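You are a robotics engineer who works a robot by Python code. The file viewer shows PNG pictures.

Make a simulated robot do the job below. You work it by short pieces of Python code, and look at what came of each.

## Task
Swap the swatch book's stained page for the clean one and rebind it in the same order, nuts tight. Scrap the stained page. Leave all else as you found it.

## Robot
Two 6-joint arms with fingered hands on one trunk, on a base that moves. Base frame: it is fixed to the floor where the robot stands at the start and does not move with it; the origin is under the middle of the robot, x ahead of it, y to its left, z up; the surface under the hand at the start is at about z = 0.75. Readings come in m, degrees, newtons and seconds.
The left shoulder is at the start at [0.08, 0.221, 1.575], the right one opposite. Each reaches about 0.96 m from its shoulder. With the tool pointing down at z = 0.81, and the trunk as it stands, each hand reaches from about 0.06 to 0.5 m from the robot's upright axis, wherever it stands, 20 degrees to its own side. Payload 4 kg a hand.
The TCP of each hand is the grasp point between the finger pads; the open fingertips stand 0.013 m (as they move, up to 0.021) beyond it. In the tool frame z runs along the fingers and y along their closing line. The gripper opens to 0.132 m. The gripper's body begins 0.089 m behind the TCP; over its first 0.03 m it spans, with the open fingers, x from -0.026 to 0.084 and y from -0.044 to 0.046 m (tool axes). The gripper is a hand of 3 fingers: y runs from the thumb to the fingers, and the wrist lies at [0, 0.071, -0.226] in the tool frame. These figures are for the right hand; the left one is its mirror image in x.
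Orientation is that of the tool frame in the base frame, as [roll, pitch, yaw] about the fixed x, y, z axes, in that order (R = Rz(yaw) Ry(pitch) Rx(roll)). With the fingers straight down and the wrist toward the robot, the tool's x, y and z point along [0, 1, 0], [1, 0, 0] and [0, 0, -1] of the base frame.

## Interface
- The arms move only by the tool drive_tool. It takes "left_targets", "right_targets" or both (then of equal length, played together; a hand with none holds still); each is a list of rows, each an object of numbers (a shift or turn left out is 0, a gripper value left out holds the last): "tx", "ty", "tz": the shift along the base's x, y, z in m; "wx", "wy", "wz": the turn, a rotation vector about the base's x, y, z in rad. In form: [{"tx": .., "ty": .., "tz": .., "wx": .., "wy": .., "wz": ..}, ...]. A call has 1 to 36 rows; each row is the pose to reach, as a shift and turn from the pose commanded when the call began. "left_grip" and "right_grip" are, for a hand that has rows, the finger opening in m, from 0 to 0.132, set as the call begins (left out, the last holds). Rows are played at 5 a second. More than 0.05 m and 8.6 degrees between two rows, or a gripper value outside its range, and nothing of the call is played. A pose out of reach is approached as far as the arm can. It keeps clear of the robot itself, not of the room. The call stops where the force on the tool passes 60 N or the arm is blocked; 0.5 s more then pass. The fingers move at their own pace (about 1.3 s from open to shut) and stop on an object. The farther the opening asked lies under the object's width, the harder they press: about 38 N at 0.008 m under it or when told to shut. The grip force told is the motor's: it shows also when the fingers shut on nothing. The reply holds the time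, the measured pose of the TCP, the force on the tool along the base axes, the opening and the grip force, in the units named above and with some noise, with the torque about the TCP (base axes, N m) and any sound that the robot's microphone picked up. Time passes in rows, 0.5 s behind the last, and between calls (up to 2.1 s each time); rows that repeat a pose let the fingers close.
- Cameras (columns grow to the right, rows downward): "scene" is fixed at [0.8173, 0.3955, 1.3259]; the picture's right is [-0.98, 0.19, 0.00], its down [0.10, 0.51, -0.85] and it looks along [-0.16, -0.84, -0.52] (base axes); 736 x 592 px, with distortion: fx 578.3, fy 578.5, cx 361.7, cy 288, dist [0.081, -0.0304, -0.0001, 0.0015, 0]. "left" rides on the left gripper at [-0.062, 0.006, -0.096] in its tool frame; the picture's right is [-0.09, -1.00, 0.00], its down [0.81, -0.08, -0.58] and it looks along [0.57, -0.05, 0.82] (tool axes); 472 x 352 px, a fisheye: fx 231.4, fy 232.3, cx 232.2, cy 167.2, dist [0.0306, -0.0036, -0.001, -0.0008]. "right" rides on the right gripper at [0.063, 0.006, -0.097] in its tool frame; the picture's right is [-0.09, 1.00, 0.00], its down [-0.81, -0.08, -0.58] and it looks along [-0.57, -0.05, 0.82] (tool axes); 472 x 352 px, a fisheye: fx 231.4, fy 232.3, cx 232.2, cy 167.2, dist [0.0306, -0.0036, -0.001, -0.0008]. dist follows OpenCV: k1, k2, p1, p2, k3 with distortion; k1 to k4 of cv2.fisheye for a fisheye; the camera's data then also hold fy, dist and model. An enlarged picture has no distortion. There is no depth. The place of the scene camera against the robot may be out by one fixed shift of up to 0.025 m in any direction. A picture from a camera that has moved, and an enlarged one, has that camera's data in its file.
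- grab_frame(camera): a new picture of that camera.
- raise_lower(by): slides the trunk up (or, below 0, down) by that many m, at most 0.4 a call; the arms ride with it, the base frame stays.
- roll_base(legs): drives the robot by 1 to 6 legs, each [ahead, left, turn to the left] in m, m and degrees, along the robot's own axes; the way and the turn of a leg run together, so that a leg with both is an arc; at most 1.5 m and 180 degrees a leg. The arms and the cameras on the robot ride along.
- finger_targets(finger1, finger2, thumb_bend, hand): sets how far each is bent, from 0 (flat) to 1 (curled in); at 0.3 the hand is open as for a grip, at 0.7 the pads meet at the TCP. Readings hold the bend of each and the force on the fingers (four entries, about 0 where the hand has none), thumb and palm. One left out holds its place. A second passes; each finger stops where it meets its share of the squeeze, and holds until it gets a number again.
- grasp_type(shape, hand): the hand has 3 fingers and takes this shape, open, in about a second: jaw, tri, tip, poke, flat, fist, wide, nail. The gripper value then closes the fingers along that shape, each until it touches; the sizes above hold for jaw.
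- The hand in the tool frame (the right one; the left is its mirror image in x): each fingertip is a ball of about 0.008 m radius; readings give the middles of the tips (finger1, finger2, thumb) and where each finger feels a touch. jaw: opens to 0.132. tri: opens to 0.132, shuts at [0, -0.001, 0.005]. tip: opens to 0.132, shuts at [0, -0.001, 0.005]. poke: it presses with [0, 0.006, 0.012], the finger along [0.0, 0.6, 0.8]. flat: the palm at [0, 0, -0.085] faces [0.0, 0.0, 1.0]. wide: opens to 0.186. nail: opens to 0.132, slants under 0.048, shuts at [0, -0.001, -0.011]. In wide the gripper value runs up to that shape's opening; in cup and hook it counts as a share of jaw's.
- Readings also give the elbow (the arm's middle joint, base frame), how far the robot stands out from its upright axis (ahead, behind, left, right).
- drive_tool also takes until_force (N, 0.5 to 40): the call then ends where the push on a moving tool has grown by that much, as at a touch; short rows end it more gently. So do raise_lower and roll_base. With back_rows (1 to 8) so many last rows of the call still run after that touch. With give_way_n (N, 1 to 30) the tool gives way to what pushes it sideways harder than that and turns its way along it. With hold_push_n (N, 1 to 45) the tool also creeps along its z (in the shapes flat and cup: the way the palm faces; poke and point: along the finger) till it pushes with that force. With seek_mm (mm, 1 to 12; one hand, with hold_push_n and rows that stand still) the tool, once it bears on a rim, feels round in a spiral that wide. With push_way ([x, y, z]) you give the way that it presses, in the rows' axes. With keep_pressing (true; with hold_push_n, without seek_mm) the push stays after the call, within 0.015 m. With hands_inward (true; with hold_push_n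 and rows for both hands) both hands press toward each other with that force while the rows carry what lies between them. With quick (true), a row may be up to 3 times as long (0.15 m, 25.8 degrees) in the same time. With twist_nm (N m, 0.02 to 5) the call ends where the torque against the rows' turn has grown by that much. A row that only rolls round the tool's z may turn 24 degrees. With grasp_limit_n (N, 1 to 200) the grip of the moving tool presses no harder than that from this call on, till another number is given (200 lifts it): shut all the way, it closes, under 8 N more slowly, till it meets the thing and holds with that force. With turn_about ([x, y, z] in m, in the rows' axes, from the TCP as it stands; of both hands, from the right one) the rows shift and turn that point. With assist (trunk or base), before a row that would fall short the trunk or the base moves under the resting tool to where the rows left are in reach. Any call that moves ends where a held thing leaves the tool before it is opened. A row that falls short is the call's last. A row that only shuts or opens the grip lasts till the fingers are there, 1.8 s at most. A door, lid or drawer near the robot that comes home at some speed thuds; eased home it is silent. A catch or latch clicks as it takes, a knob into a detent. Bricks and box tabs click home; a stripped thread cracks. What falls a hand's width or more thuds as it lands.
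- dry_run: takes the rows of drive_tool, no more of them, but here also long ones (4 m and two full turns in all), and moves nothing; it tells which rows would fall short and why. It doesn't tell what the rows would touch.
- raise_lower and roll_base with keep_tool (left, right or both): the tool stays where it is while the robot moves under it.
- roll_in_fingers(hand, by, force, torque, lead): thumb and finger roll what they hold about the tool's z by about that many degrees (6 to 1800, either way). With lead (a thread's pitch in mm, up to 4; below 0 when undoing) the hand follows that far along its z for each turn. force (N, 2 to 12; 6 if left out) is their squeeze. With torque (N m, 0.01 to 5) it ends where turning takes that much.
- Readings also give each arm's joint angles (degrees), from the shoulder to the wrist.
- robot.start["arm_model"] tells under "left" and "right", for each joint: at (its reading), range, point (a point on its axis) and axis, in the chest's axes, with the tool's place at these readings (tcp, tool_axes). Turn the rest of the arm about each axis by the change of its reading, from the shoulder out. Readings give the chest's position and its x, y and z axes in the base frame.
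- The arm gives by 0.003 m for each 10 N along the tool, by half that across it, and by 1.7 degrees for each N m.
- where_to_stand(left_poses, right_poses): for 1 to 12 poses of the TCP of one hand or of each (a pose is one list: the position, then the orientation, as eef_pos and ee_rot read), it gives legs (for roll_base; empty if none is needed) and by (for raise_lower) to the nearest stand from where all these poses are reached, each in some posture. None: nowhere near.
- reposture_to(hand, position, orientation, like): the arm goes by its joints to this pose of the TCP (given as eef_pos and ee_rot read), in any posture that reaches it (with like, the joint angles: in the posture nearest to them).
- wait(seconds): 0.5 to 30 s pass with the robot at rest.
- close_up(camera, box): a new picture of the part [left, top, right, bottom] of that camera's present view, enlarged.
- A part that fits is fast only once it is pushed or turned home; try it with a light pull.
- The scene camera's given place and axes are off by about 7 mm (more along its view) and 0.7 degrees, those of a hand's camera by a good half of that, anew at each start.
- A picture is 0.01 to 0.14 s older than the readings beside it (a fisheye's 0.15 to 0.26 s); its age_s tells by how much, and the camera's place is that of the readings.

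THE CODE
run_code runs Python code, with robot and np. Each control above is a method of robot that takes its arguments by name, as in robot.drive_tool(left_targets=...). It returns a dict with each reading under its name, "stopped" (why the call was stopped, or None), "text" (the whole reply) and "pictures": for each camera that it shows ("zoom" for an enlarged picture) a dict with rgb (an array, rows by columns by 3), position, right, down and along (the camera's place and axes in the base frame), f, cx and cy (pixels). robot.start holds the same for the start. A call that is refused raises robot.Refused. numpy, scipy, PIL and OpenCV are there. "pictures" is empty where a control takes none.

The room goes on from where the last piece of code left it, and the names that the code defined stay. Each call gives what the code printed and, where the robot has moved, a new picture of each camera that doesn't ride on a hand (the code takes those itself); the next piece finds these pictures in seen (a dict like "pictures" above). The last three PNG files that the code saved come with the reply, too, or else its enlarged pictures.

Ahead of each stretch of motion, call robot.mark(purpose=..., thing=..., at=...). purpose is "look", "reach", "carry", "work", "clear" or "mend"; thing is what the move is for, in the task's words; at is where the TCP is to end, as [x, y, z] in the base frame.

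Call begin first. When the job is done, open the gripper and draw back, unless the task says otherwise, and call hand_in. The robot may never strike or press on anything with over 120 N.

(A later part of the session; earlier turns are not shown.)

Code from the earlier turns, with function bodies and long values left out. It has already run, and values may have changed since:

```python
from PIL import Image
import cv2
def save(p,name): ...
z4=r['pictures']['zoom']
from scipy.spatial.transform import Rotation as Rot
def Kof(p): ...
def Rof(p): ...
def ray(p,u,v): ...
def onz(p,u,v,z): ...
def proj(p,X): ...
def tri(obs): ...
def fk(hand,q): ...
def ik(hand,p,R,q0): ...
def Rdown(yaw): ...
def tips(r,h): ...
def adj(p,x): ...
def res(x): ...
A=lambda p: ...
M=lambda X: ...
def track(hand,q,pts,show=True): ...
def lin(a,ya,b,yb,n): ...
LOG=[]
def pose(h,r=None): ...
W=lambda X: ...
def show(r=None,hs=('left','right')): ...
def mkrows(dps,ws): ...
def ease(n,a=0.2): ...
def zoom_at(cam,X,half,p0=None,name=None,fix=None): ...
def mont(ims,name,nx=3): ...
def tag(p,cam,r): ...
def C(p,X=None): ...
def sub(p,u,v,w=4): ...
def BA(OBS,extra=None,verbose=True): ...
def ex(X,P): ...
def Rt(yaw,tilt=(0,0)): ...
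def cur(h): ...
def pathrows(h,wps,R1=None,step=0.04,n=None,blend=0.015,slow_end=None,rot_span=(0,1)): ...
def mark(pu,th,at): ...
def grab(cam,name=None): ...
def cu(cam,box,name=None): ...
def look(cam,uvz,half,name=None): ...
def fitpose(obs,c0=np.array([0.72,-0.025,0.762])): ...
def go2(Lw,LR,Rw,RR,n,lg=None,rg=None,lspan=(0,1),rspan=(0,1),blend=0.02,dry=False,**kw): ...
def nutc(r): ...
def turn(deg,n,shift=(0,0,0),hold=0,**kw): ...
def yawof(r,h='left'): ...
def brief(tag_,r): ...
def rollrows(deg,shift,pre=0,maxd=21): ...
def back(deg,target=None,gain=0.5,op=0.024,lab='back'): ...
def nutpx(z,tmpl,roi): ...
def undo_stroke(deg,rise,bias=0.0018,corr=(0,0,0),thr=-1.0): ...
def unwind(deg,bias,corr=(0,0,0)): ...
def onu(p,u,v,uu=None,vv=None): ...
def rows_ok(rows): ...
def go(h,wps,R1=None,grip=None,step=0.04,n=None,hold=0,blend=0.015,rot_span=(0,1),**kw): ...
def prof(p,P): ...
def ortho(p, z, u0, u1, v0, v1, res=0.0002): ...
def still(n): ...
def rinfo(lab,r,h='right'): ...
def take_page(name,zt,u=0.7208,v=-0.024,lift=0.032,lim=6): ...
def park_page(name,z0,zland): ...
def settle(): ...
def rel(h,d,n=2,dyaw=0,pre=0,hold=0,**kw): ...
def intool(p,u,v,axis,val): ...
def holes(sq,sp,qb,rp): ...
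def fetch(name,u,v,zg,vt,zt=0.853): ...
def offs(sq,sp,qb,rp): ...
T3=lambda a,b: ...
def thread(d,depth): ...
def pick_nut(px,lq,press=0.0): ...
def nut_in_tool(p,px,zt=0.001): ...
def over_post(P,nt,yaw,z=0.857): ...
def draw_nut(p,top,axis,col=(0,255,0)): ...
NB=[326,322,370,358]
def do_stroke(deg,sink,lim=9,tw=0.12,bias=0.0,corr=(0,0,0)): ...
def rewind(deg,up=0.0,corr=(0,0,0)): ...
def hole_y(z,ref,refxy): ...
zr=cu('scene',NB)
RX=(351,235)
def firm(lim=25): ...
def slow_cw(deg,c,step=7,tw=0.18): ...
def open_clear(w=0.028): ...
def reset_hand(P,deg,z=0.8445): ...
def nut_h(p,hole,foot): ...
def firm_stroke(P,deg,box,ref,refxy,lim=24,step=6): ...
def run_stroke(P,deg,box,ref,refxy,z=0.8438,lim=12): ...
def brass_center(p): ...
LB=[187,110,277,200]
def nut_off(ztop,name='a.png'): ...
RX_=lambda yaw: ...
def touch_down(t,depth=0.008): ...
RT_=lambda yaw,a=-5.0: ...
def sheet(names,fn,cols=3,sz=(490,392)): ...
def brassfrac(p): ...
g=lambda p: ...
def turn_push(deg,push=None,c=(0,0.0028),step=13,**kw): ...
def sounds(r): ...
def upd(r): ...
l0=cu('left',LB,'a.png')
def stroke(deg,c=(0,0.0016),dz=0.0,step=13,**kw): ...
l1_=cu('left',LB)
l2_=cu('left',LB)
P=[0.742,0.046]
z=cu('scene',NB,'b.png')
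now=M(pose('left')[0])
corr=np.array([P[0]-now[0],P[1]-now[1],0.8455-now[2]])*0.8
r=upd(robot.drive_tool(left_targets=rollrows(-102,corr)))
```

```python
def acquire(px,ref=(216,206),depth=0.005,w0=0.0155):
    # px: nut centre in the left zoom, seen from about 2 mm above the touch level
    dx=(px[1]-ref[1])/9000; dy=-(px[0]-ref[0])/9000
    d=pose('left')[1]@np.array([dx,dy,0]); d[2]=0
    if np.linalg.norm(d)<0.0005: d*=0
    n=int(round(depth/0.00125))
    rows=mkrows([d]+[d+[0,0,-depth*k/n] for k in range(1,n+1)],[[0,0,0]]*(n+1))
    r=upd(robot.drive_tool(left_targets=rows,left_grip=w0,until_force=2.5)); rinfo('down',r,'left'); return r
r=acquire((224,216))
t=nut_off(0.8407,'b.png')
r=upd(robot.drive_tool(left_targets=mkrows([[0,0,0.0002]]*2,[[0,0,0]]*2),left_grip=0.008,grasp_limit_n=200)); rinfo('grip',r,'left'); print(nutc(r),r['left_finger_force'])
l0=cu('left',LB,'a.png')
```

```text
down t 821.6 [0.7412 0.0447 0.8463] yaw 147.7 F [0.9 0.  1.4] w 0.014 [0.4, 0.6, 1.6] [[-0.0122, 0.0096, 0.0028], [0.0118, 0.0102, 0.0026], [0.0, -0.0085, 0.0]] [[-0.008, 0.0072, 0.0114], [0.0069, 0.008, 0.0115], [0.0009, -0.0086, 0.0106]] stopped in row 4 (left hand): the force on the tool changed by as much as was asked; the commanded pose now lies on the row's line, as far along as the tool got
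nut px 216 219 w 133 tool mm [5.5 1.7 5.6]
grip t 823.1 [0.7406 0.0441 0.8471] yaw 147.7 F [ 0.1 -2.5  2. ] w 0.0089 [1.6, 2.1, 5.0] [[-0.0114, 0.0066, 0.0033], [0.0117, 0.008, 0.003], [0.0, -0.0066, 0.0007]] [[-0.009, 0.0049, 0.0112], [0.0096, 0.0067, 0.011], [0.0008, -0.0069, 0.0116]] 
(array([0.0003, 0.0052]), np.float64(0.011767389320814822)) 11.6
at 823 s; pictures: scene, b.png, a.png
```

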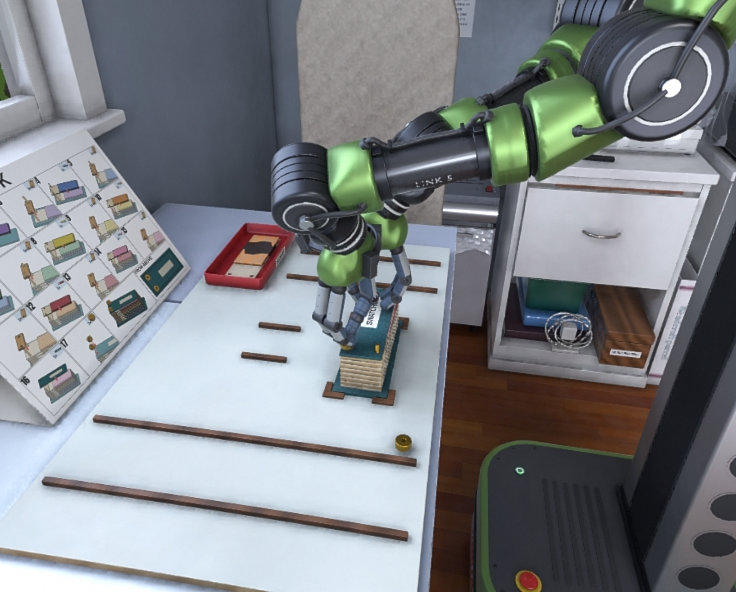

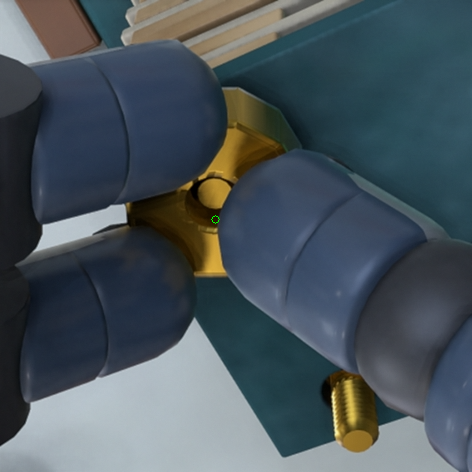

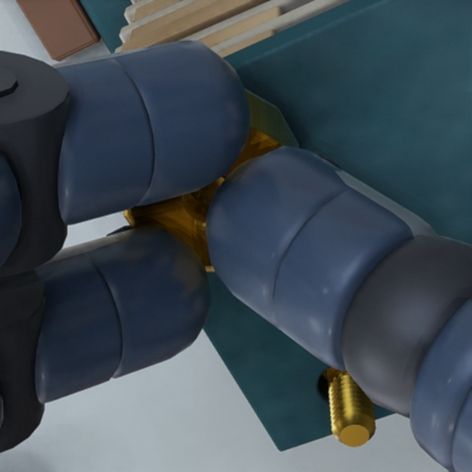

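```python
for h in ('left','right'):
    print(h); prev=None
    for L in LOG:
        if h+'_fingertips' not in L: continue
        T=np.array(L[h+'_fingertips'])*1000; tw=T[:2,1].mean()-T[2,1]-17; w=L[h+'_grip_width']*1000
        if prev is not None and w<prev-3 and w<60:
            print('  %.1f'%L['t'],'from %.0f to %.1f'%(prev,w),'tipw-w %.1f'%(tw-w),'z',T[:,2].round(1),[L[h+'_finger forces'][i] for i in (0,1,4)],'mot',L[h+'_finger_force'],L[h+'_shape']) if (h=='right' or L['t']<460 or L['t']>560) and L[h+'_finger_force']<4 else None
        prev=w
```

```text
left
  14.7 from 132 to 37.0 tipw-w -1.2 z [5.6 5.4 4.3] [0.0, 0.0, 0.1] mot 0.0 tip
  16.0 from 37 to 25.0 tipw-w 1.0 z [4.6 4.4 2.6] [0.0, 0.0, 0.1] mot 0.0 tip
  99.9 from 25 to 20.3 tipw-w -5.0 z [5.6 3.4 3.1] [0.0, 24.6, 8.2] mot 0.1 tip
  319.3 from 130 to 33.4 tipw-w 0.9 z [-10.  -10.1 -11.9] [0.0, 0.1, 0.0] mot 0.0 nail
  440.1 from 131 to 28.1 tipw-w 0.0 z [4.8 5.3 3.5] [0.1, 0.0, 0.1] mot 0.1 tip
  443.3 from 28 to 14.7 tipw-w -2.1 z [4.2 4.8 4. ] [1.1, 0.4, 1.5] mot 3.3 tip
  669.4 from 31 to 22.1 tipw-w -5.6 z [4.2 5.5 2.9] [0.0, 0.1, 0.0] mot 0.1 tip
  677.7 from 21 to 14.5 tipw-w -1.4 z [5.3 3.9 3.1] [0.0, 0.0, 0.2] mot 2.8 tip
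  733.0 from 30 to 21.3 tipw-w 3.8 z [5.8 5.2 5.6] [0.1, 0.0, 0.0] mot 0.0 tip
  740.8 from 21 to 10.4 tipw-w 1.3 z [6.1 5.4 4.8] [0.0, 0.0, 0.0] mot 0.1 tip
  758.7 from 25 to 20.9 tipw-w 0.2 z [4.9 4.6 4. ] [0.1, 0.0, 0.1] mot 0.1 tip
  761.4 from 21 to 11.3 tipw-w -11.2 z [3.  4.7 1.1] [0.1, 4.0, 12.3] mot 3.9 tip
  765.5 from 13 to 8.3 tipw-w -5.4 z [4.  4.4 2.7] [0.1, 0.2, 0.5] mot 2.8 tip
  779.5 from 11 to 7.3 tipw-w -1.9 z [5.1 4.6 3.4] [0.3, 3.9, 2.2] mot 1.1 tip
  783.3 from 10 to 6.0 tipw-w -0.2 z [4.9 5.5 3.6] [1.9, 5.1, 0.4] mot 0.8 tip
right
  112.1 from 80 to 20.6 tipw-w -1.0 z [4.1 5.  3.7] [0.1, 0.0, 0.0] mot 0.1 jaw
  440.1 from 69 to 19.2 tipw-w -0.2 z [5.1 5.4 4.5] [0.0, 0.0, 0.0] mot 0.0 jaw
at 823 s; pictures: none, as the robot has not moved
```

```python
lr2=look('right',[0.7413,0.0473,0.840],24); z2=cu('scene',NB)
r=settle(); rinfo('s',r,'left'); p,R=pose('left')
for nm,pic,fn in (('right',lr2,'a.png'),('scene',z2,'b.png')):
    im=(255*(pic['rgb']/255.)**0.7).astype(np.uint8); c=C(pic)
    for T in r['left_fingertips']:
        X=p+R@np.array(T); q=proj(c,X)[0]; cv2.circle(im,(int(q[0]),int(q[1])),3,(0,255,0),-1)
    for T in r.get('left_touch',[]):
        if T: X=p+R@np.array(T); q=proj(c,X)[0]; cv2.circle(im,(int(q[0]),int(q[1])),4,(255,0,0),-1)
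    for zz,col in ((0.8423,(255,255,0)),(0.8328,(0,255,255))):
        a=np.linspace(0,2*np.pi,40); pts=np.array([proj(c,W([0.7403+0.0103*np.cos(k),0.0483+0.0103*np.sin(k),zz]))[0] for k in a]); cv2.polylines(im,[pts.astype(np.int32)],True,col,1)
    Image.fromarray(im).save(fn)
```

```text
s t 826.7 [0.7409 0.0442 0.8468] yaw 147.7 F [-2.8  0.1 22.3] w 0.0064 [0.1, 0.0, 0.6] [[-0.0122, 0.0105, 0.0051], [0.0115, 0.0115, 0.0048], [-0.0003, -0.0108, 0.0039]] [None, None, [0.0004, -0.0075, 0.0074]]
at 827 s; pictures: scene, a.png, b.png
```

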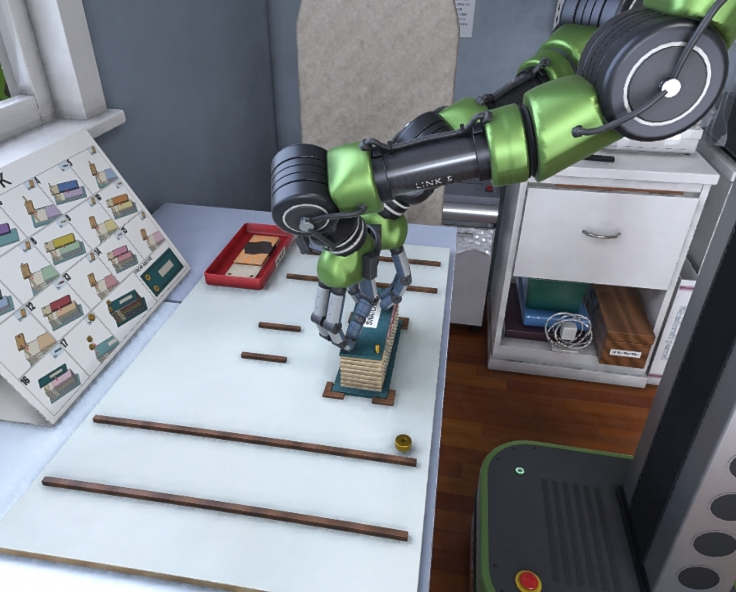

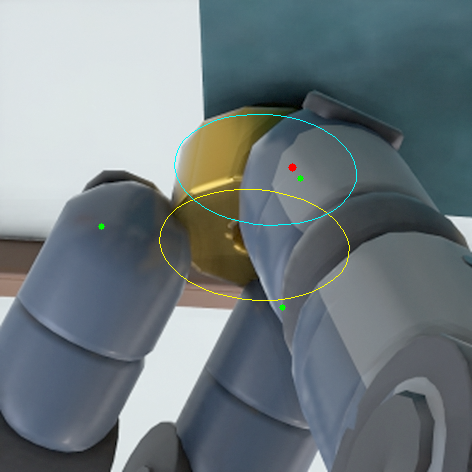

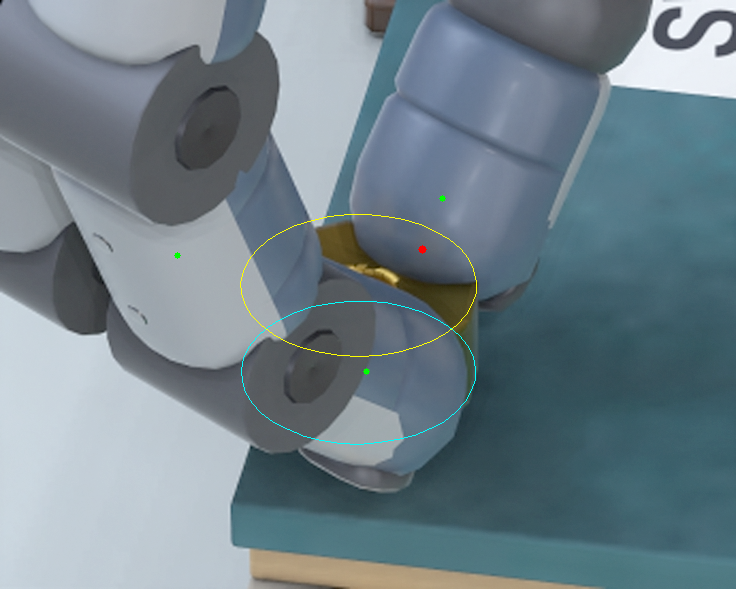

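```python
r=upd(robot.drive_tool(left_targets=still(4),hold_push_n=12)); rinfo('press',r,'left'); print(nutc(r),r['left_finger_force'],r['left_mean force'])
ims=[cu('left',LB)]
for dg in (12,12):
    r=stroke(dg,c=(0,0.003),step=6); ims.append(cu('left',LB))
mont(ims,'a.png',3)
```

```text
press t 830.5 [0.7403 0.0452 0.8421] yaw 147.7 F [-0.4 -1.8  2.2] w 0.0069 [0.1, 0.0, 2.7] [[-0.0122, 0.0121, 0.0045], [0.0115, 0.0115, 0.0048], [0.0002, -0.0126, 0.0041]] [None, None, [-0.0003, -0.0126, 0.0121]] 
(array([-0.0006,  0.0025]), np.float64(0.015088330245741926)) 0.9 [-1.52, -1.29, 5.26]
turn t 831.8 [0.7399 0.0444 0.8433] yaw 159.6 F [-2.5 -2.2  9.5] w 0.0047 [2.7, 0.5, 12.6] [[-0.0126, 0.01, 0.0057], [0.0115, 0.0115, 0.0048], [0.0004, -0.0113, 0.0035]] [[-0.0074, 0.0088, 0.0062], [0.0081, 0.0079, 0.0053], [0.0006, -0.0102, 0.0116]] 
   T [-0.04, 0.11, -0.09] motor 1.2 rad 14.3 [-0.1  3. ]
turn t 832.6 [0.7413 0.045  0.8425] yaw 171.8 F [-1.4 -2.   9.4] w 0.0046 [1.5, 0.8, 10.5] [[-0.0126, 0.01, 0.0057], [0.0115, 0.0115, 0.0048], [0.0004, -0.0113, 0.0035]] [[-0.0076, 0.0086, 0.0057], [0.0081, 0.0081, 0.0044], [0.0025, -0.0104, 0.0133]] 
   T [-0.06, 0.07, -0.07] motor 1.0 rad 14.3 [-0.1  3. ]
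at 833 s; pictures: scene, a.png
```

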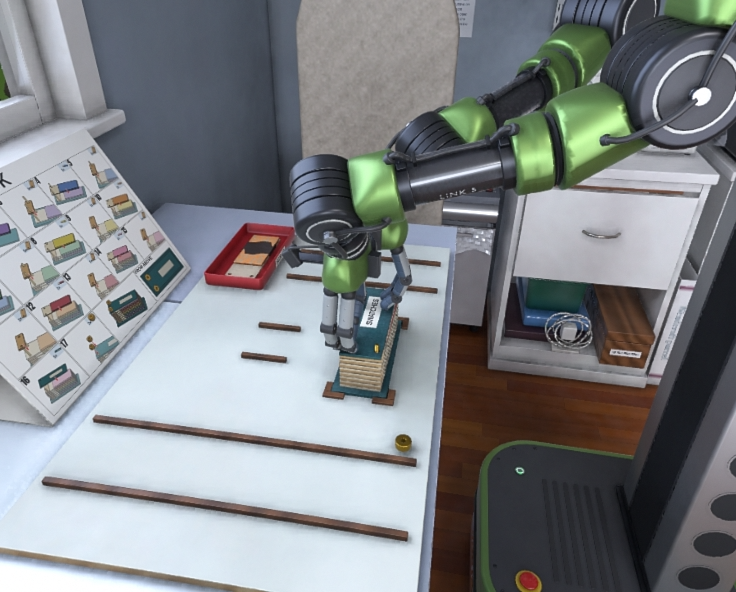

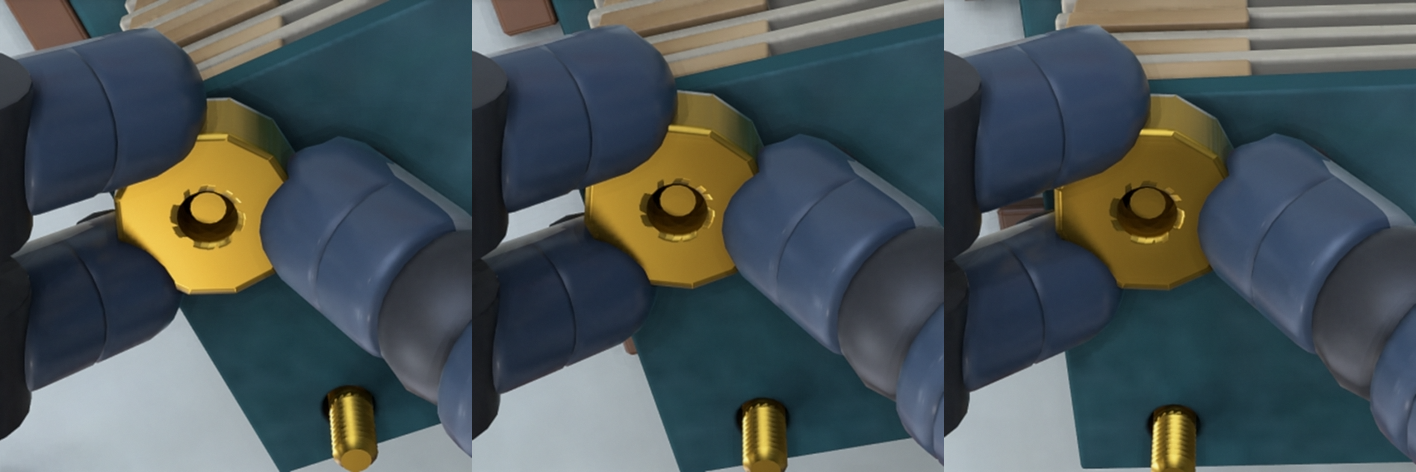

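```python
mark('work','far nut (light pull)',[0.7413,0.045,0.846])
s0=cu('scene',NB); r0=look('right',[0.7413,0.0473,0.838],26); l0=cu('left',LB)
r=upd(robot.drive_tool(left_targets=mkrows([[0,0,0.001*k] for k in (1.5,3,4,5,6)],[[0,0,0]]*5))); rinfo('pull',r,'left'); print(nutc(r),r['left_finger_force'])
s1=cu('scene',NB); r1=look('right',[0.7413,0.0473,0.838],26); l1_=cu('left',LB)
mont([l0,l1_],'a.png',2); mont([s0,s1],'b.png',2); mont([r0,r1],'c.png',2)
```

```text
pull t 833.8 [0.7411 0.0448 0.8453] yaw 171.9 F [-1.8 -1.9 -0.8] w 0.0042 [0.2, 0.6, 2.1] [[-0.0126, 0.01, 0.0057], [0.0115, 0.0115, 0.0048], [-0.0001, -0.0131, 0.0057]] [None, [0.0077, 0.0079, 0.0053], [0.0001, -0.008, 0.0054]] 
(array([0.    , 0.0019]), np.float64(0.014987377611934423)) 1.3
at 835 s; pictures: scene, a.png, b.png, c.png
```

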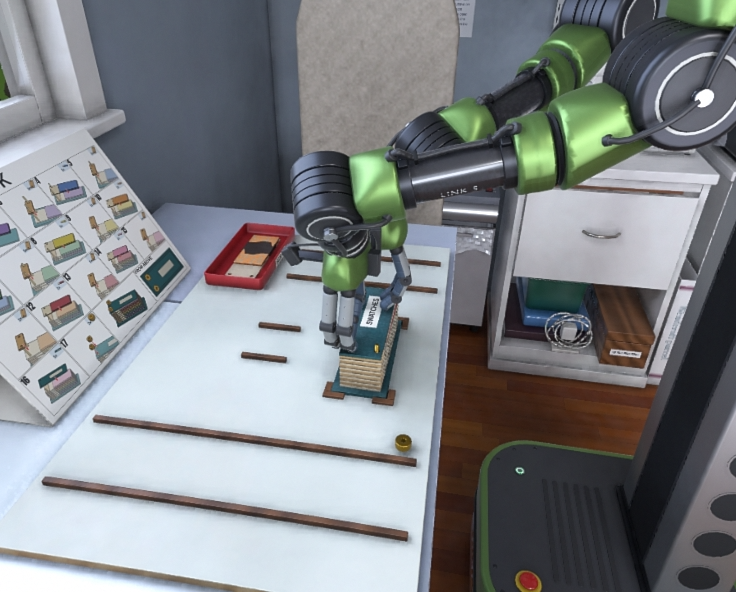

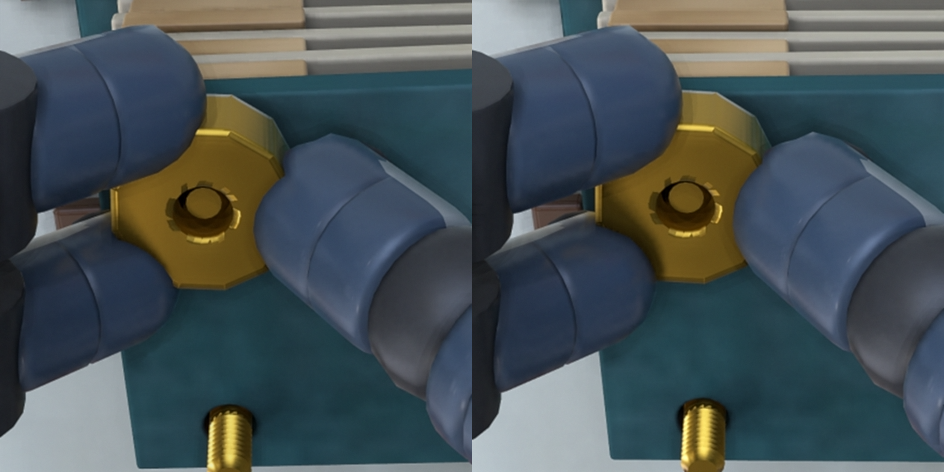

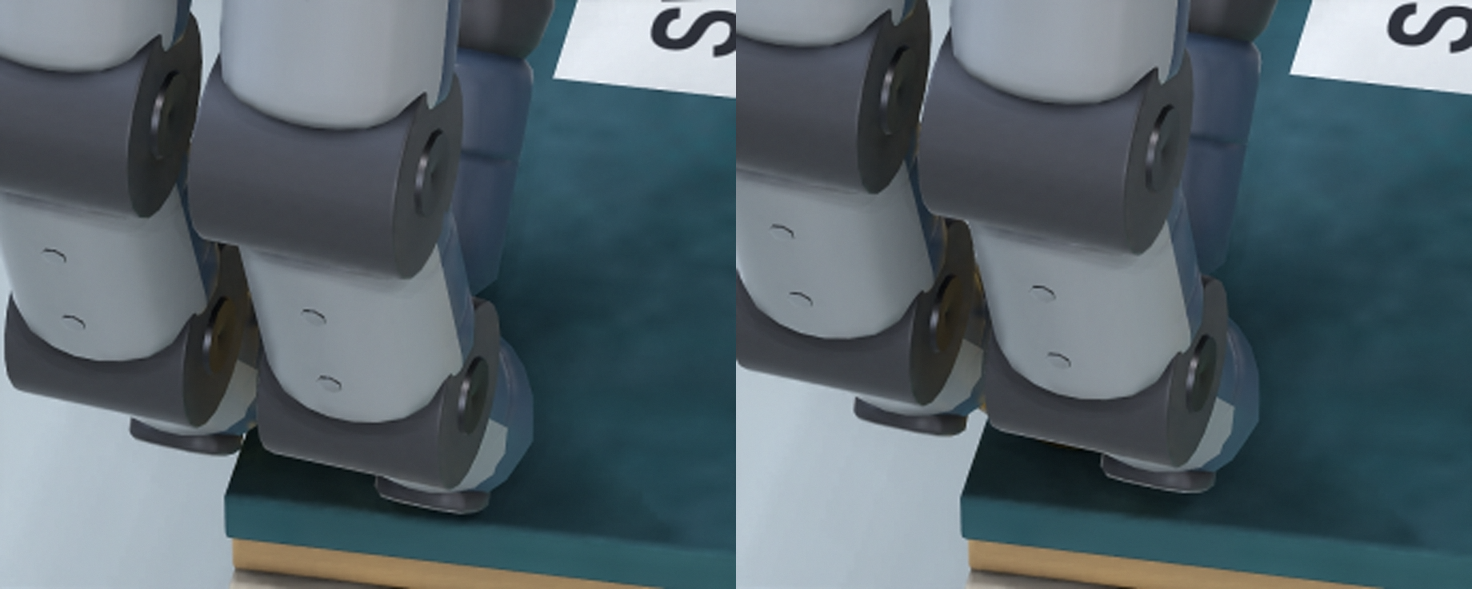

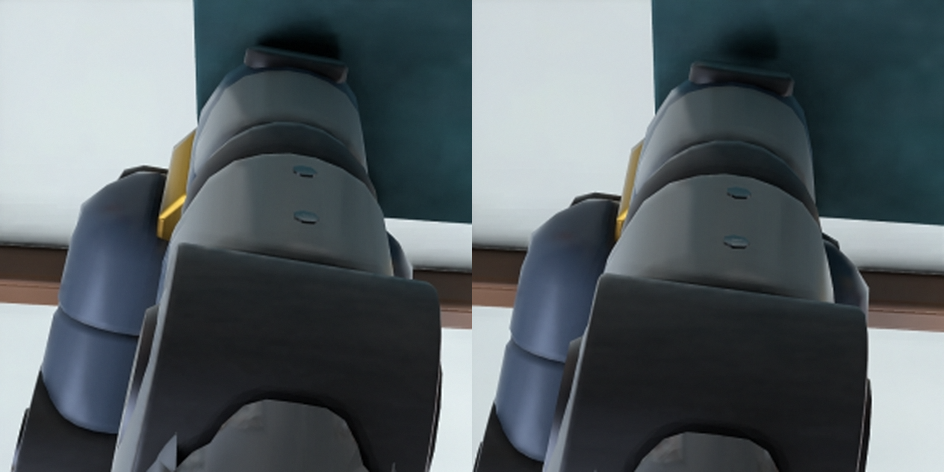

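```python
mark('mend','far nut (ease it off the cover)',[0.7413,0.047,0.844])
ims=[]
r=stroke(13,c=(0,0.002),dz=-0.0018,step=6.5); ims.append(cu('left',LB))
r=stroke(13,c=(0,0.002),step=6.5); ims.append(cu('left',LB))
r=stroke(52,c=(0,0.002),step=8); ims.append(cu('left',LB))
mont(ims,'a.png',3); cu('scene',NB,'b.png');
```

```text
turn t 835.7 [0.7436 0.0446 0.8448] yaw 184.8 F [ 1.3 -1.6  0.6] w 0.0044 [0.1, 0.3, 1.4] [[-0.0126, 0.01, 0.0057], [0.0115, 0.0115, 0.0048], [0.0003, -0.013, 0.0048]] [None, None, [0.0006, -0.0075, 0.0049]] 
   T [-0.01, 0.0, 0.03] motor 0.9 rad 15.0 [-0.   1.9]
turn t 836.9 [0.7435 0.0451 0.8447] yaw 198.0 F [-0.6 -0.9 -0.1] w 0.0072 [0.0, 0.1, 0.6] [[-0.0123, 0.0109, 0.0049], [0.0115, 0.0115, 0.0048], [-0.0001, -0.0128, 0.0038]] [None, None, [-0.0002, -0.0075, 0.0033]] 
   T [0.01, -0.01, -0.04] motor 1.1 rad 15.0 [-0.2  2.2]
turn t 839.1 [0.7448 0.0469 0.8437] yaw 249.9 F [ 1.1  0.3 -0.7] w 0.0034 [1.1, 0.6, 0.9] [[-0.012, 0.0103, 0.0052], [0.0112, 0.0112, 0.0061], [0.0001, -0.0114, 0.0045]] [[-0.0082, 0.0098, 0.0044], [0.008, 0.0104, 0.0066], [0.0013, -0.0061, 0.005]] 
   T [0.03, 0.01, 0.0] motor 0.7 rad 14.1 [-0.1  2.7]
at 840 s; pictures: scene, a.png, b.png
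```

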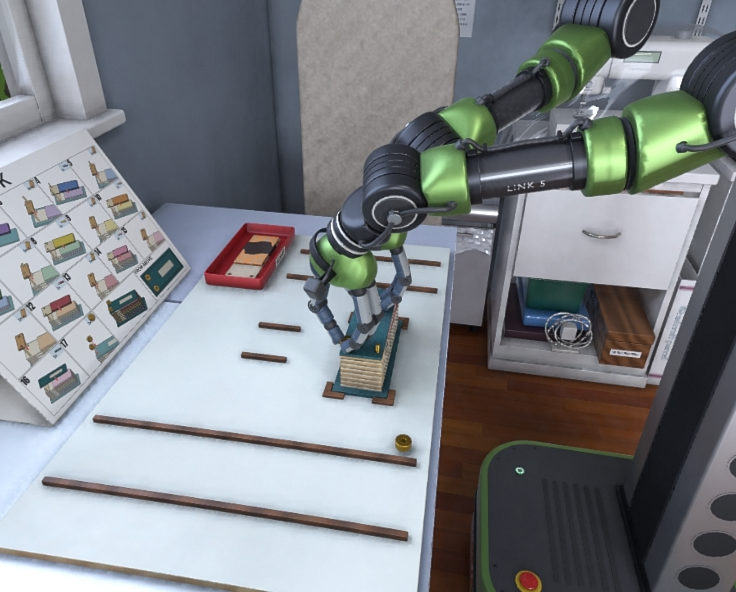

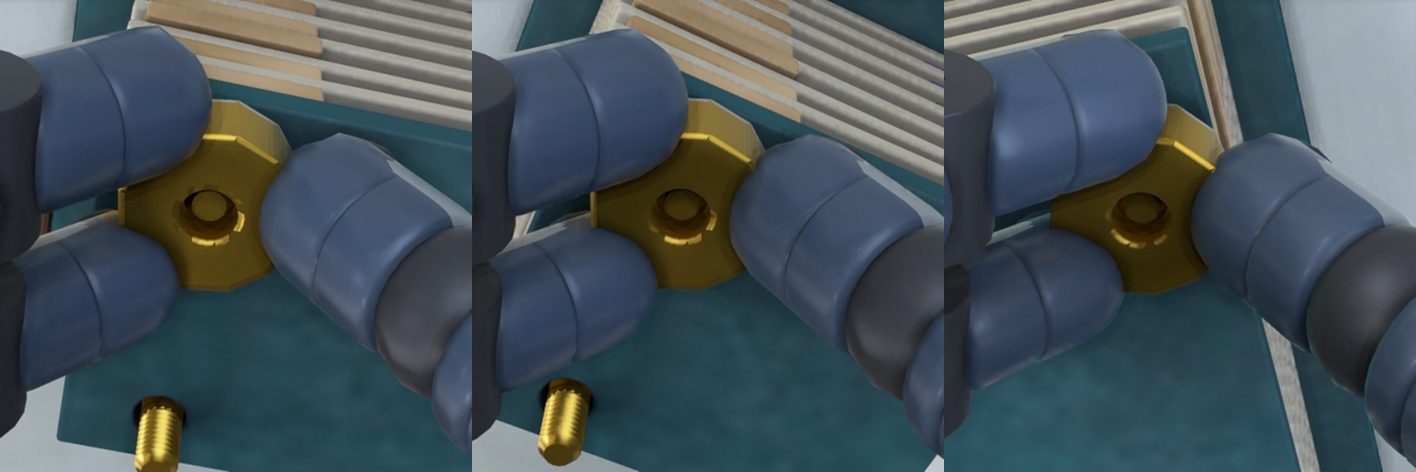

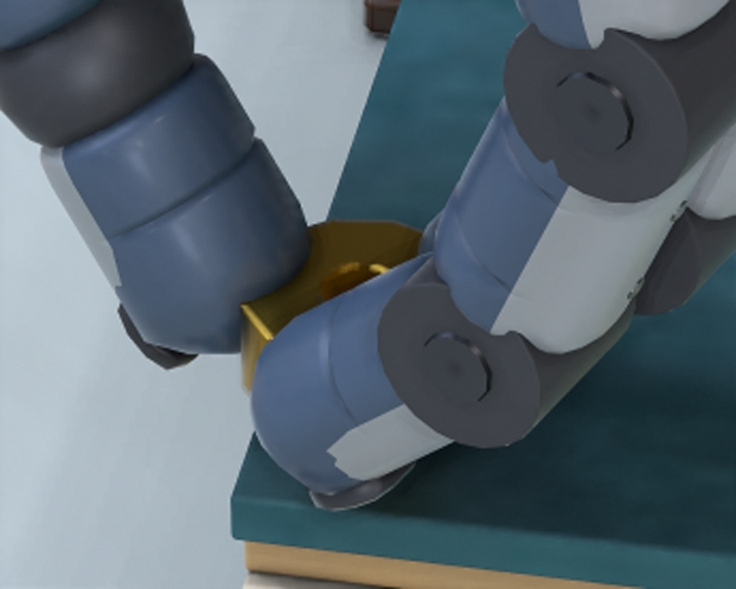

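```python
r=upd(robot.drive_tool(left_targets=mkrows([W([-0.0005,0,0.0003]),W([-0.0015,0,0.0005])],[[0,0,0]]*2),left_grip=0.024)); rinfo('open',r,'left')
za=cu('scene',NB,'b.png'); print(hole_y(za,zr,RX))
tipa=cu('scene',[341,333,354,344],'c.png')
r=upd(robot.drive_tool(left_targets=rollrows(-100,(-0.0005,-0.001,0)))); rinfo('back',r,'left')
t=nut_off(0.8425,'a.png')
```

```text
open t 844.0 [0.7423 0.046  0.8444] yaw 249.8 F [-0.3 -0.6  0. ] w 0.0231 [0.0, 0.1, 0.0] [[-0.012, 0.0197, 0.0055], [0.0117, 0.0196, 0.0042], [-0.0004, -0.0206, 0.0054]] None 
(6, 52, 0.76)
back t 847.0 [0.7414 0.0447 0.8458] yaw 149.8 F [ 0.3 -0.8  0.7] w 0.0231 [0.0, 0.0, 0.1] [[-0.012, 0.0197, 0.0055], [0.0117, 0.0196, 0.0042], [-0.0004, -0.0217, 0.0052]] None 
nut px 223 218 w 180 tool mm [0.3 2.1 3.3]
at 847 s; pictures: scene, b.png, c.png, a.png
```

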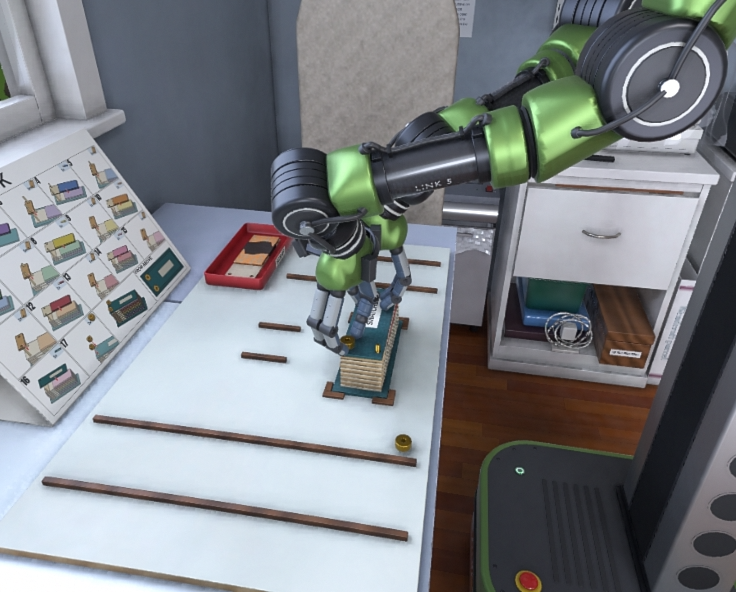

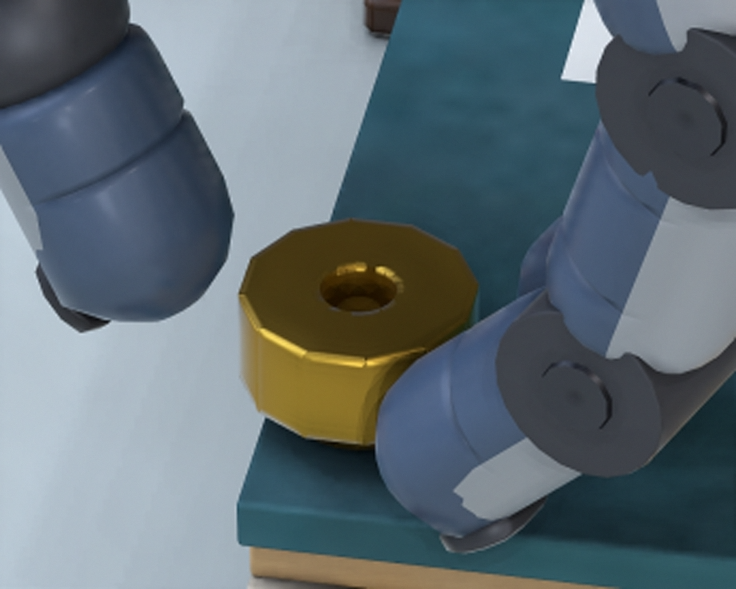

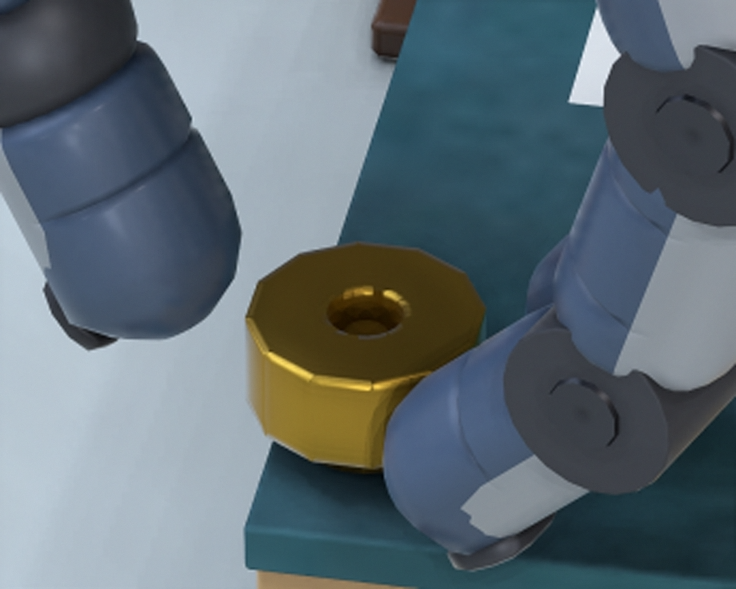

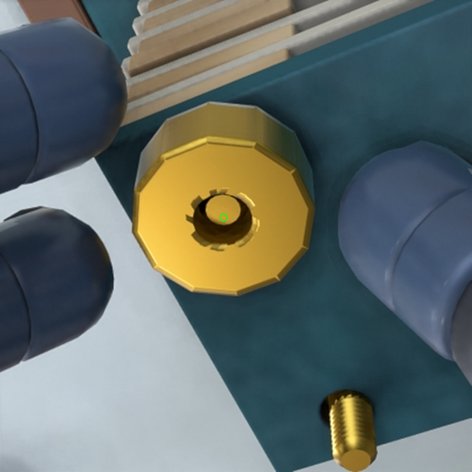

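```python
d=pose('left')[1]@np.array([0.0007,-0.0008,0]); d[2]=-0.0010
r=upd(robot.drive_tool(left_targets=mkrows([d],[[0,0,0]]),left_grip=0.017)); rinfo('near',r,'left')
r=upd(robot.drive_tool(left_targets=still(2),left_grip=0.009)); rinfo('grip',r,'left'); print(nutc(r),r['left_finger_force'])
l0=cu('left',LB)
if nutc(r)[1]>0.0135 and r['left_wrist_force'][2]<4:
    r=stroke(100,c=(0,0.002),step=12.5)
l1_=cu('left',LB); mont([l0,l1_],'a.png',2)
```

```text
near t 850.3 [0.7409 0.0446 0.8454] yaw 149.9 F [-2.7 -0.8  9.1] w 0.0162 [0.0, 1.0, 1.7] [[-0.0117, 0.0103, 0.0028], [0.0121, 0.0119, 0.0035], [0.0005, -0.0094, 0.0003]] [None, [0.0067, 0.0103, 0.0121], [-0.0005, -0.0071, 0.005]] 
grip t 851.8 [0.7407 0.0429 0.8477] yaw 149.9 F [-2.5 -3.1 11.3] w 0.0107 [6.3, 8.8, 48.9] [[-0.0122, 0.0107, 0.0052], [0.0125, 0.0121, 0.0044], [-0.0003, -0.0061, -0.0002]] [[-0.0068, 0.0105, 0.0132], [0.0067, 0.0108, 0.0132], [-0.0006, -0.0057, 0.0087]] 
(array([0.0004, 0.007 ]), np.float64(0.013128214982774632)) 13.6
at 852 s; pictures: scene, a.png
```

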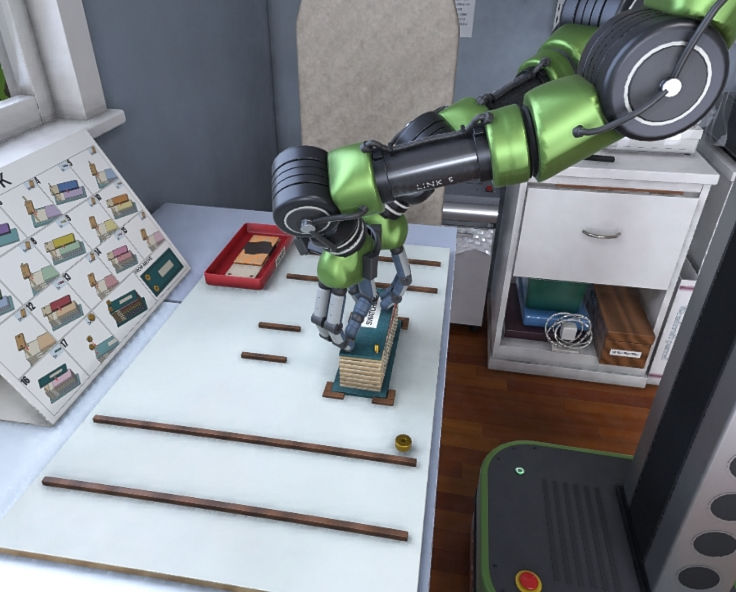

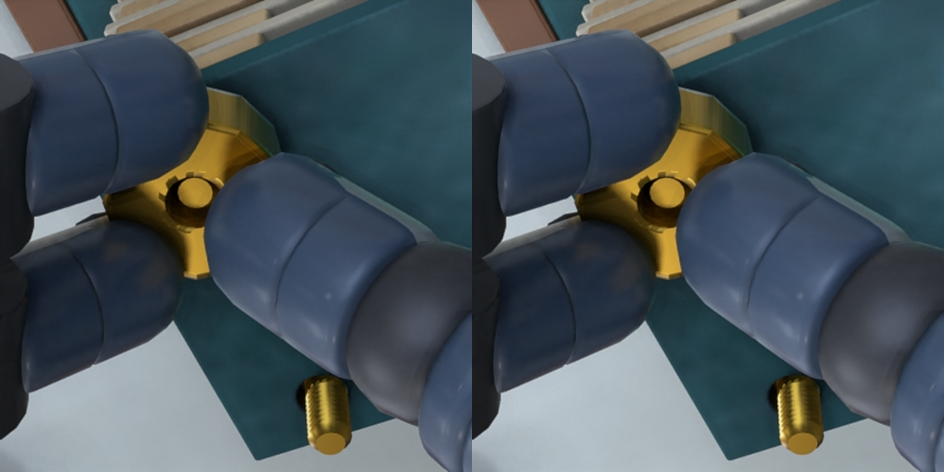

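```python
r=upd(robot.drive_tool(left_targets=still(2),left_grip=0.020)); rinfo('open',r,'left')
for L in LOG:
    if 'left_fingertips' in L and (245<L['t']<275 or 176<L['t']<190 or 441<L['t']<470):
        T=np.array(L['left_fingertips'])*1000
        print('%.1f'%L['t'],(M(np.array(L['left_eef_pos']))*1000).round(1),'w %.1f'%(L['left_grip_width']*1000),'rad %.1f'%(nutc(L)[1]*1000),T[:,1].round(1),T[:,2].round(1),'mot',L['left_finger_force'],[L['left_finger forces'][i] for i in (0,1,4)],L.get('left_touch'))
```

```text
open t 854.5 [0.7411 0.0436 0.8493] yaw 149.9 F [-0.6 -0.3  0. ] w 0.0218 [0.1, 0.0, 0.0] [[-0.0128, 0.0177, 0.0043], [0.0119, 0.0206, 0.0061], [0.0005, -0.02, 0.0046]] None 
177.6 [698.2  46.  846.4] w 25.5 rad 22.4 [ 20.2  19.1 -21.4] [5.6 4.9 4.1] mot 0.1 [0.0, 0.0, 0.0] None
180.6 [699.8  46.2 848.3] w 14.0 rad 16.9 [ 10.8  13.4 -16.2] [4.9 3.9 2.5] mot 7.0 [3.8, 2.8, 5.3] [[-0.0073, 0.0067, 0.005], [0.0071, 0.0076, 0.0043], [0.0004, -0.0099, 0.0033]]
182.1 [698.4  46.6 864.2] w 13.9 rad 16.5 [ 12.4  13.4 -15. ] [5.6 3.9 2.6] mot 6.5 [3.5, 3.0, 4.6] [[-0.0079, 0.0069, 0.0052], [0.0068, 0.0088, 0.0039], [0.0004, -0.0082, 0.0029]]
185.1 [647.7 131.7 783.8] w 9.8 rad 14.0 [  7.8  11.  -11.8] [4.1 3.9 2. ] mot 6.4 [1.6, 1.5, 2.4] [[-0.0076, 0.0067, 0.0076], [0.009, 0.0089, 0.0058], [0.0, -0.0074, 0.0029]]
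186.2 [649.7 131.9 776.8] w 9.0 rad 13.6 [  7.6  11.  -10.6] [4.3 3.9 2.5] mot 6.6 [2.4, 2.7, 3.5] [[-0.0096, 0.006, 0.0037], [0.0088, 0.0079, 0.004], [-0.0011, -0.0074, 0.0032]]
187.0 [648.8 132.  776.6] w 9.0 rad 13.6 [  7.6  11.  -10.6] [4.3 3.9 2.5] mot 6.1 [2.3, 2.5, 3.6] [[-0.009, 0.0055, 0.0039], [0.0094, 0.0084, 0.0039], [-0.0003, -0.0074, 0.0025]]
188.3 [648.5 131.7 776.8] w 23.9 rad 21.6 [ 20.   18.8 -20.1] [4.9 5.3 4. ] mot 0.1 [0.0, 0.3, 0.3] [None, None, [0.0025, -0.023, 0.0148]]
246.4 [741.7  46.4 848.2] w 12.1 rad 16.2 [ 10.    9.8 -16.8] [5.4 5.  4. ] mot 8.6 [3.7, 3.5, 7.8] [[-0.0075, 0.0054, 0.004], [0.0069, 0.0053, 0.0051], [0.0013, -0.011, 0.0042]]
248.3 [738.7  47.8 847.2] w 23.8 rad 22.5 [ 19.9  20.3 -21.1] [5.7 5.3 3.7] mot 0.1 [0.1, 0.0, 0.0] None
251.1 [741.2  44.4 848.9] w 13.0 rad 16.9 [ 11.7   7.9 -18.3] [4.8 4.7 4.3] mot 9.2 [3.4, 4.1, 8.6] [[-0.0095, 0.0058, 0.0052], [0.0069, 0.0066, 0.0041], [0.0001, -0.0104, 0.0045]]
253.0 [740.8  47.3 847.5] w 23.9 rad 21.9 [ 19.6  19.6 -20.6] [4.9 5.  4. ] mot 0.0 [0.1, 0.0, 0.0] None
255.8 [740.9  46.5 850. ] w 12.0 rad 15.8 [ 11.7   8.5 -15.4] [3.9 4.3 3.9] mot 6.0 [1.6, 3.1, 5.4] [[-0.0078, 0.0073, 0.0031], [0.0079, 0.0036, 0.0043], [0.0001, -0.0105, 0.0022]]
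257.3 [740.6  47.3 866.2] w 9.3 rad 16.0 [ 10.9   8.4 -16.6] [5.3 5.3 4.5] mot 3.0 [1.0, 1.4, 1.9] [[-0.0081, 0.0071, 0.0041], [0.0083, 0.0045, 0.0047], [-0.0001, -0.0096, 0.004]]
260.6 [691.3 131.6 784.3] w 8.1 rad 15.3 [ 10.9   8.6 -14.6] [5.3 5.9 3.7] mot 3.4 [1.4, 2.2, 3.1] [[-0.0078, 0.007, 0.0037], [0.0081, 0.0057, 0.006], [-0.0004, -0.0087, 0.0035]]
261.4 [689.3 132.4 776.9] w 8.3 rad 15.3 [ 10.9   8.6 -14.6] [5.3 5.9 3.7] mot 3.7 [1.6, 2.6, 3.4] [[-0.0079, 0.0066, 0.0056], [0.008, 0.0049, 0.006], [0.0004, -0.0094, 0.0037]]
262.8 [689.3 132.3 776.6] w 29.5 rad 24.5 [ 21.7  23.8 -22.9] [4.8 5.2 4.2] mot 0.1 [0.0, 0.0, 0.1] None
264.9 [722.  146.2 884.8] w 29.1 rad 24.0 [ 21.7  22.  -22.9] [4.8 4.7 4.2] mot 0.1 [0.0, 0.0, 0.0] None
265.9 [738.5 140.1 865.1] w 29.1 rad 24.0 [ 21.7  22.  -22.9] [4.8 4.7 4.2] mot 0.2 [0.0, 0.1, 0.0] None
268.8 [738.4 140.1 865.2] w 29.1 rad 24.0 [ 21.7  22.  -22.9] [4.8 4.7 4.2] mot 0.2 [0.0, 0.1, 0.0] None
270.0 [738.5 140.2 864.8] w 29.1 rad 24.0 [ 21.7  22.  -22.9] [4.8 4.7 4.2] mot 0.0 [0.0, 0.0, 0.0] None
271.3 [738.5 140.2 864.7] w 29.1 rad 24.0 [ 21.7  22.  -22.9] [4.8 4.7 4.2] mot 0.0 [0.0, 0.0, 0.1] None
273.2 [738.5 140.2 864.7] w 29.1 rad 24.0 [ 21.7  22.  -22.9] [4.8 4.7 4.2] mot 0.0 [0.0, 0.0, 0.1] None
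442.0 [689.7 132.2 776.4] w 28.1 rad 24.2 [ 22.1  22.1 -23. ] [4.8 5.3 3.5] mot 0.0 [0.0, 0.0, 0.0] None
443.3 [689.6 132.1 776.5] w 14.7 rad 17.4 [ 14.7  12.6 -16. ] [4.2 4.8 4. ] mot 3.3 [1.1, 0.4, 1.5] [[-0.0071, 0.0103, 0.0051], None, [0.0, -0.0078, 0.004]]
444.2 [689. 131. 790.] w 15.5 rad 17.0 [ 14.7  13.6 -14.8] [4.2 5.2 2.3] mot 2.8 [1.3, 0.4, 1.6] [[-0.0072, 0.011, 0.0047], [0.0062, 0.0077, 0.0039], [0.0007, -0.0085, 0.0046]]
444.8 [688.8 130.9 789.9] w 15.5 rad 17.0 [ 14.7  13.6 -14.8] [4.2 5.2 2.3] mot 3.3 [1.3, 0.4, 1.6] [[-0.0076, 0.0112, 0.0056], [0.0057, 0.0078, 0.0034], [0.0004, -0.0076, 0.0038]]
449.0 [744.7  43.8 856.3] w 14.0 rad 16.5 [ 13.8  11.8 -14.8] [5.4 4.  2.3] mot 3.4 [0.2, 0.1, 0.2] None
449.6 [744.7  43.7 856.5] w 11.6 rad 16.1 [ 13.2  11.7 -14.2] [4.9 5.3 3.3] mot 3.0 [0.7, 0.2, 0.9] [[-0.0077, 0.0081, 0.0048], None, [0.0, -0.0081, 0.0053]]
451.0 [743.5  43.7 850.1] w 12.3 rad 16.2 [ 13.2  12.7 -14.2] [4.9 5.3 3.3] mot 3.1 [1.0, 1.0, 1.5] [[-0.0065, 0.0093, 0.005], [0.0074, 0.0087, 0.0042], [-0.0001, -0.0078, 0.0034]]
451.7 [743.   44.4 850.2] w 10.5 rad 15.9 [ 11.7  12.9 -13.7] [5.  5.6 2.1] mot 1.0 [0.0, 0.0, 0.3] None
452.9 [743.   44.5 850.3] w 23.9 rad 22.4 [ 19.9  19.7 -21.1] [5.1 5.5 4.6] mot 0.1 [0.0, 0.1, 0.0] None
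453.7 [742.4  46.8 846.1] w 24.2 rad 22.4 [ 19.9  19.7 -21.1] [5.1 5.5 4.6] mot 0.1 [0.0, 0.0, 0.1] None
457.1 [742.2  48.2 845.9] w 12.6 rad 15.3 [  9.9   9.5 -15. ] [4.1 4.  2.7] mot 9.3 [4.0, 4.6, 5.2] [[-0.0088, 0.0051, 0.0038], [0.0072, 0.0059, 0.0042], [-0.0004, -0.0105, 0.0027]]
460.2 [740.9  46.7 846.7] w 24.0 rad 22.1 [ 20.4  20.2 -20.1] [5.  5.4 4.1] mot 0.1 [0.0, 0.0, 0.0] None
462.7 [741.8  47.1 845.6] w 13.6 rad 16.2 [ 10.4   9.4 -17.2] [4.9 5.2 2.8] mot 9.2 [4.0, 5.0, 6.4] [[-0.007, 0.0059, 0.0053], [0.0075, 0.0061, 0.0055], [0.0, -0.0104, 0.0031]]
465.5 [741.5  46.8 845.9] w 22.6 rad 22.6 [ 20.5  20.4 -21.5] [4.7 4.8 4. ] mot 0.0 [0.0, 0.0, 0.0] None
468.3 [741.3  45.2 846. ] w 11.1 rad 16.5 [ 10.6  12.5 -16.1] [4.8 4.4 3.8] mot 8.7 [3.0, 5.2, 8.3] [[-0.0067, 0.0062, 0.0046], [0.0076, 0.007, 0.0045], [-0.0011, -0.01, 0.004]]
at 855 s; pictures: scene
```

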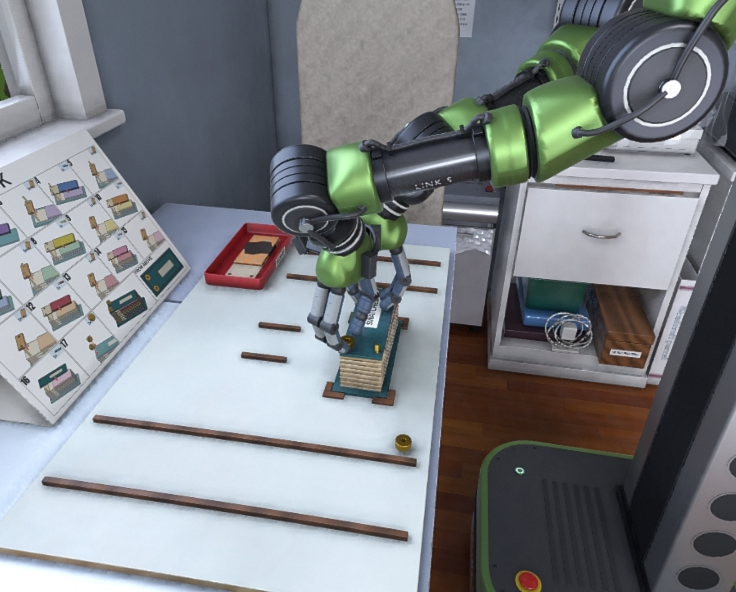

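```python
B=[325,345,405,409]
fr=[]
for k in range(3):
    fr.append(cu('scene',B)); 
    if k<2: r=upd(robot.wait(seconds=2))
for k in range(1,3):
    print([np.round(cv2.phaseCorrelate(g(fr[0])[y:y+64,120:184].copy(),g(fr[k])[y:y+64,120:184].copy())[0],2) for y in (170,240,310)], np.abs(g(fr[k])-g(fr[0]))[170:420,130:520].mean())
Image.fromarray(np.clip(np.abs(g(fr[2])-g(fr[0]))*8,0,255).astype(np.uint8)).save('b.png')
zn=cu('scene',[315,320,415,410])
A=z4['rgb'][150:520,170:540]; Bq=zn['rgb'][150:520,170:540]
im=np.hstack([A,Bq]); im=cv2.resize(im,None,fx=2,fy=2,interpolation=cv2.INTER_CUBIC); Image.fromarray(im).save('a.png')
```

```text
[array([ 0.01, -0.01]), array([-0.14,  0.01]), array([-0.06,  0.01])] 0.5723197
[array([-0.01, -0.01]), array([-0.08,  0.01]), array([-0.01,  0.  ])] 0.45536786
at 862 s; pictures: scene, b.png, a.png
```

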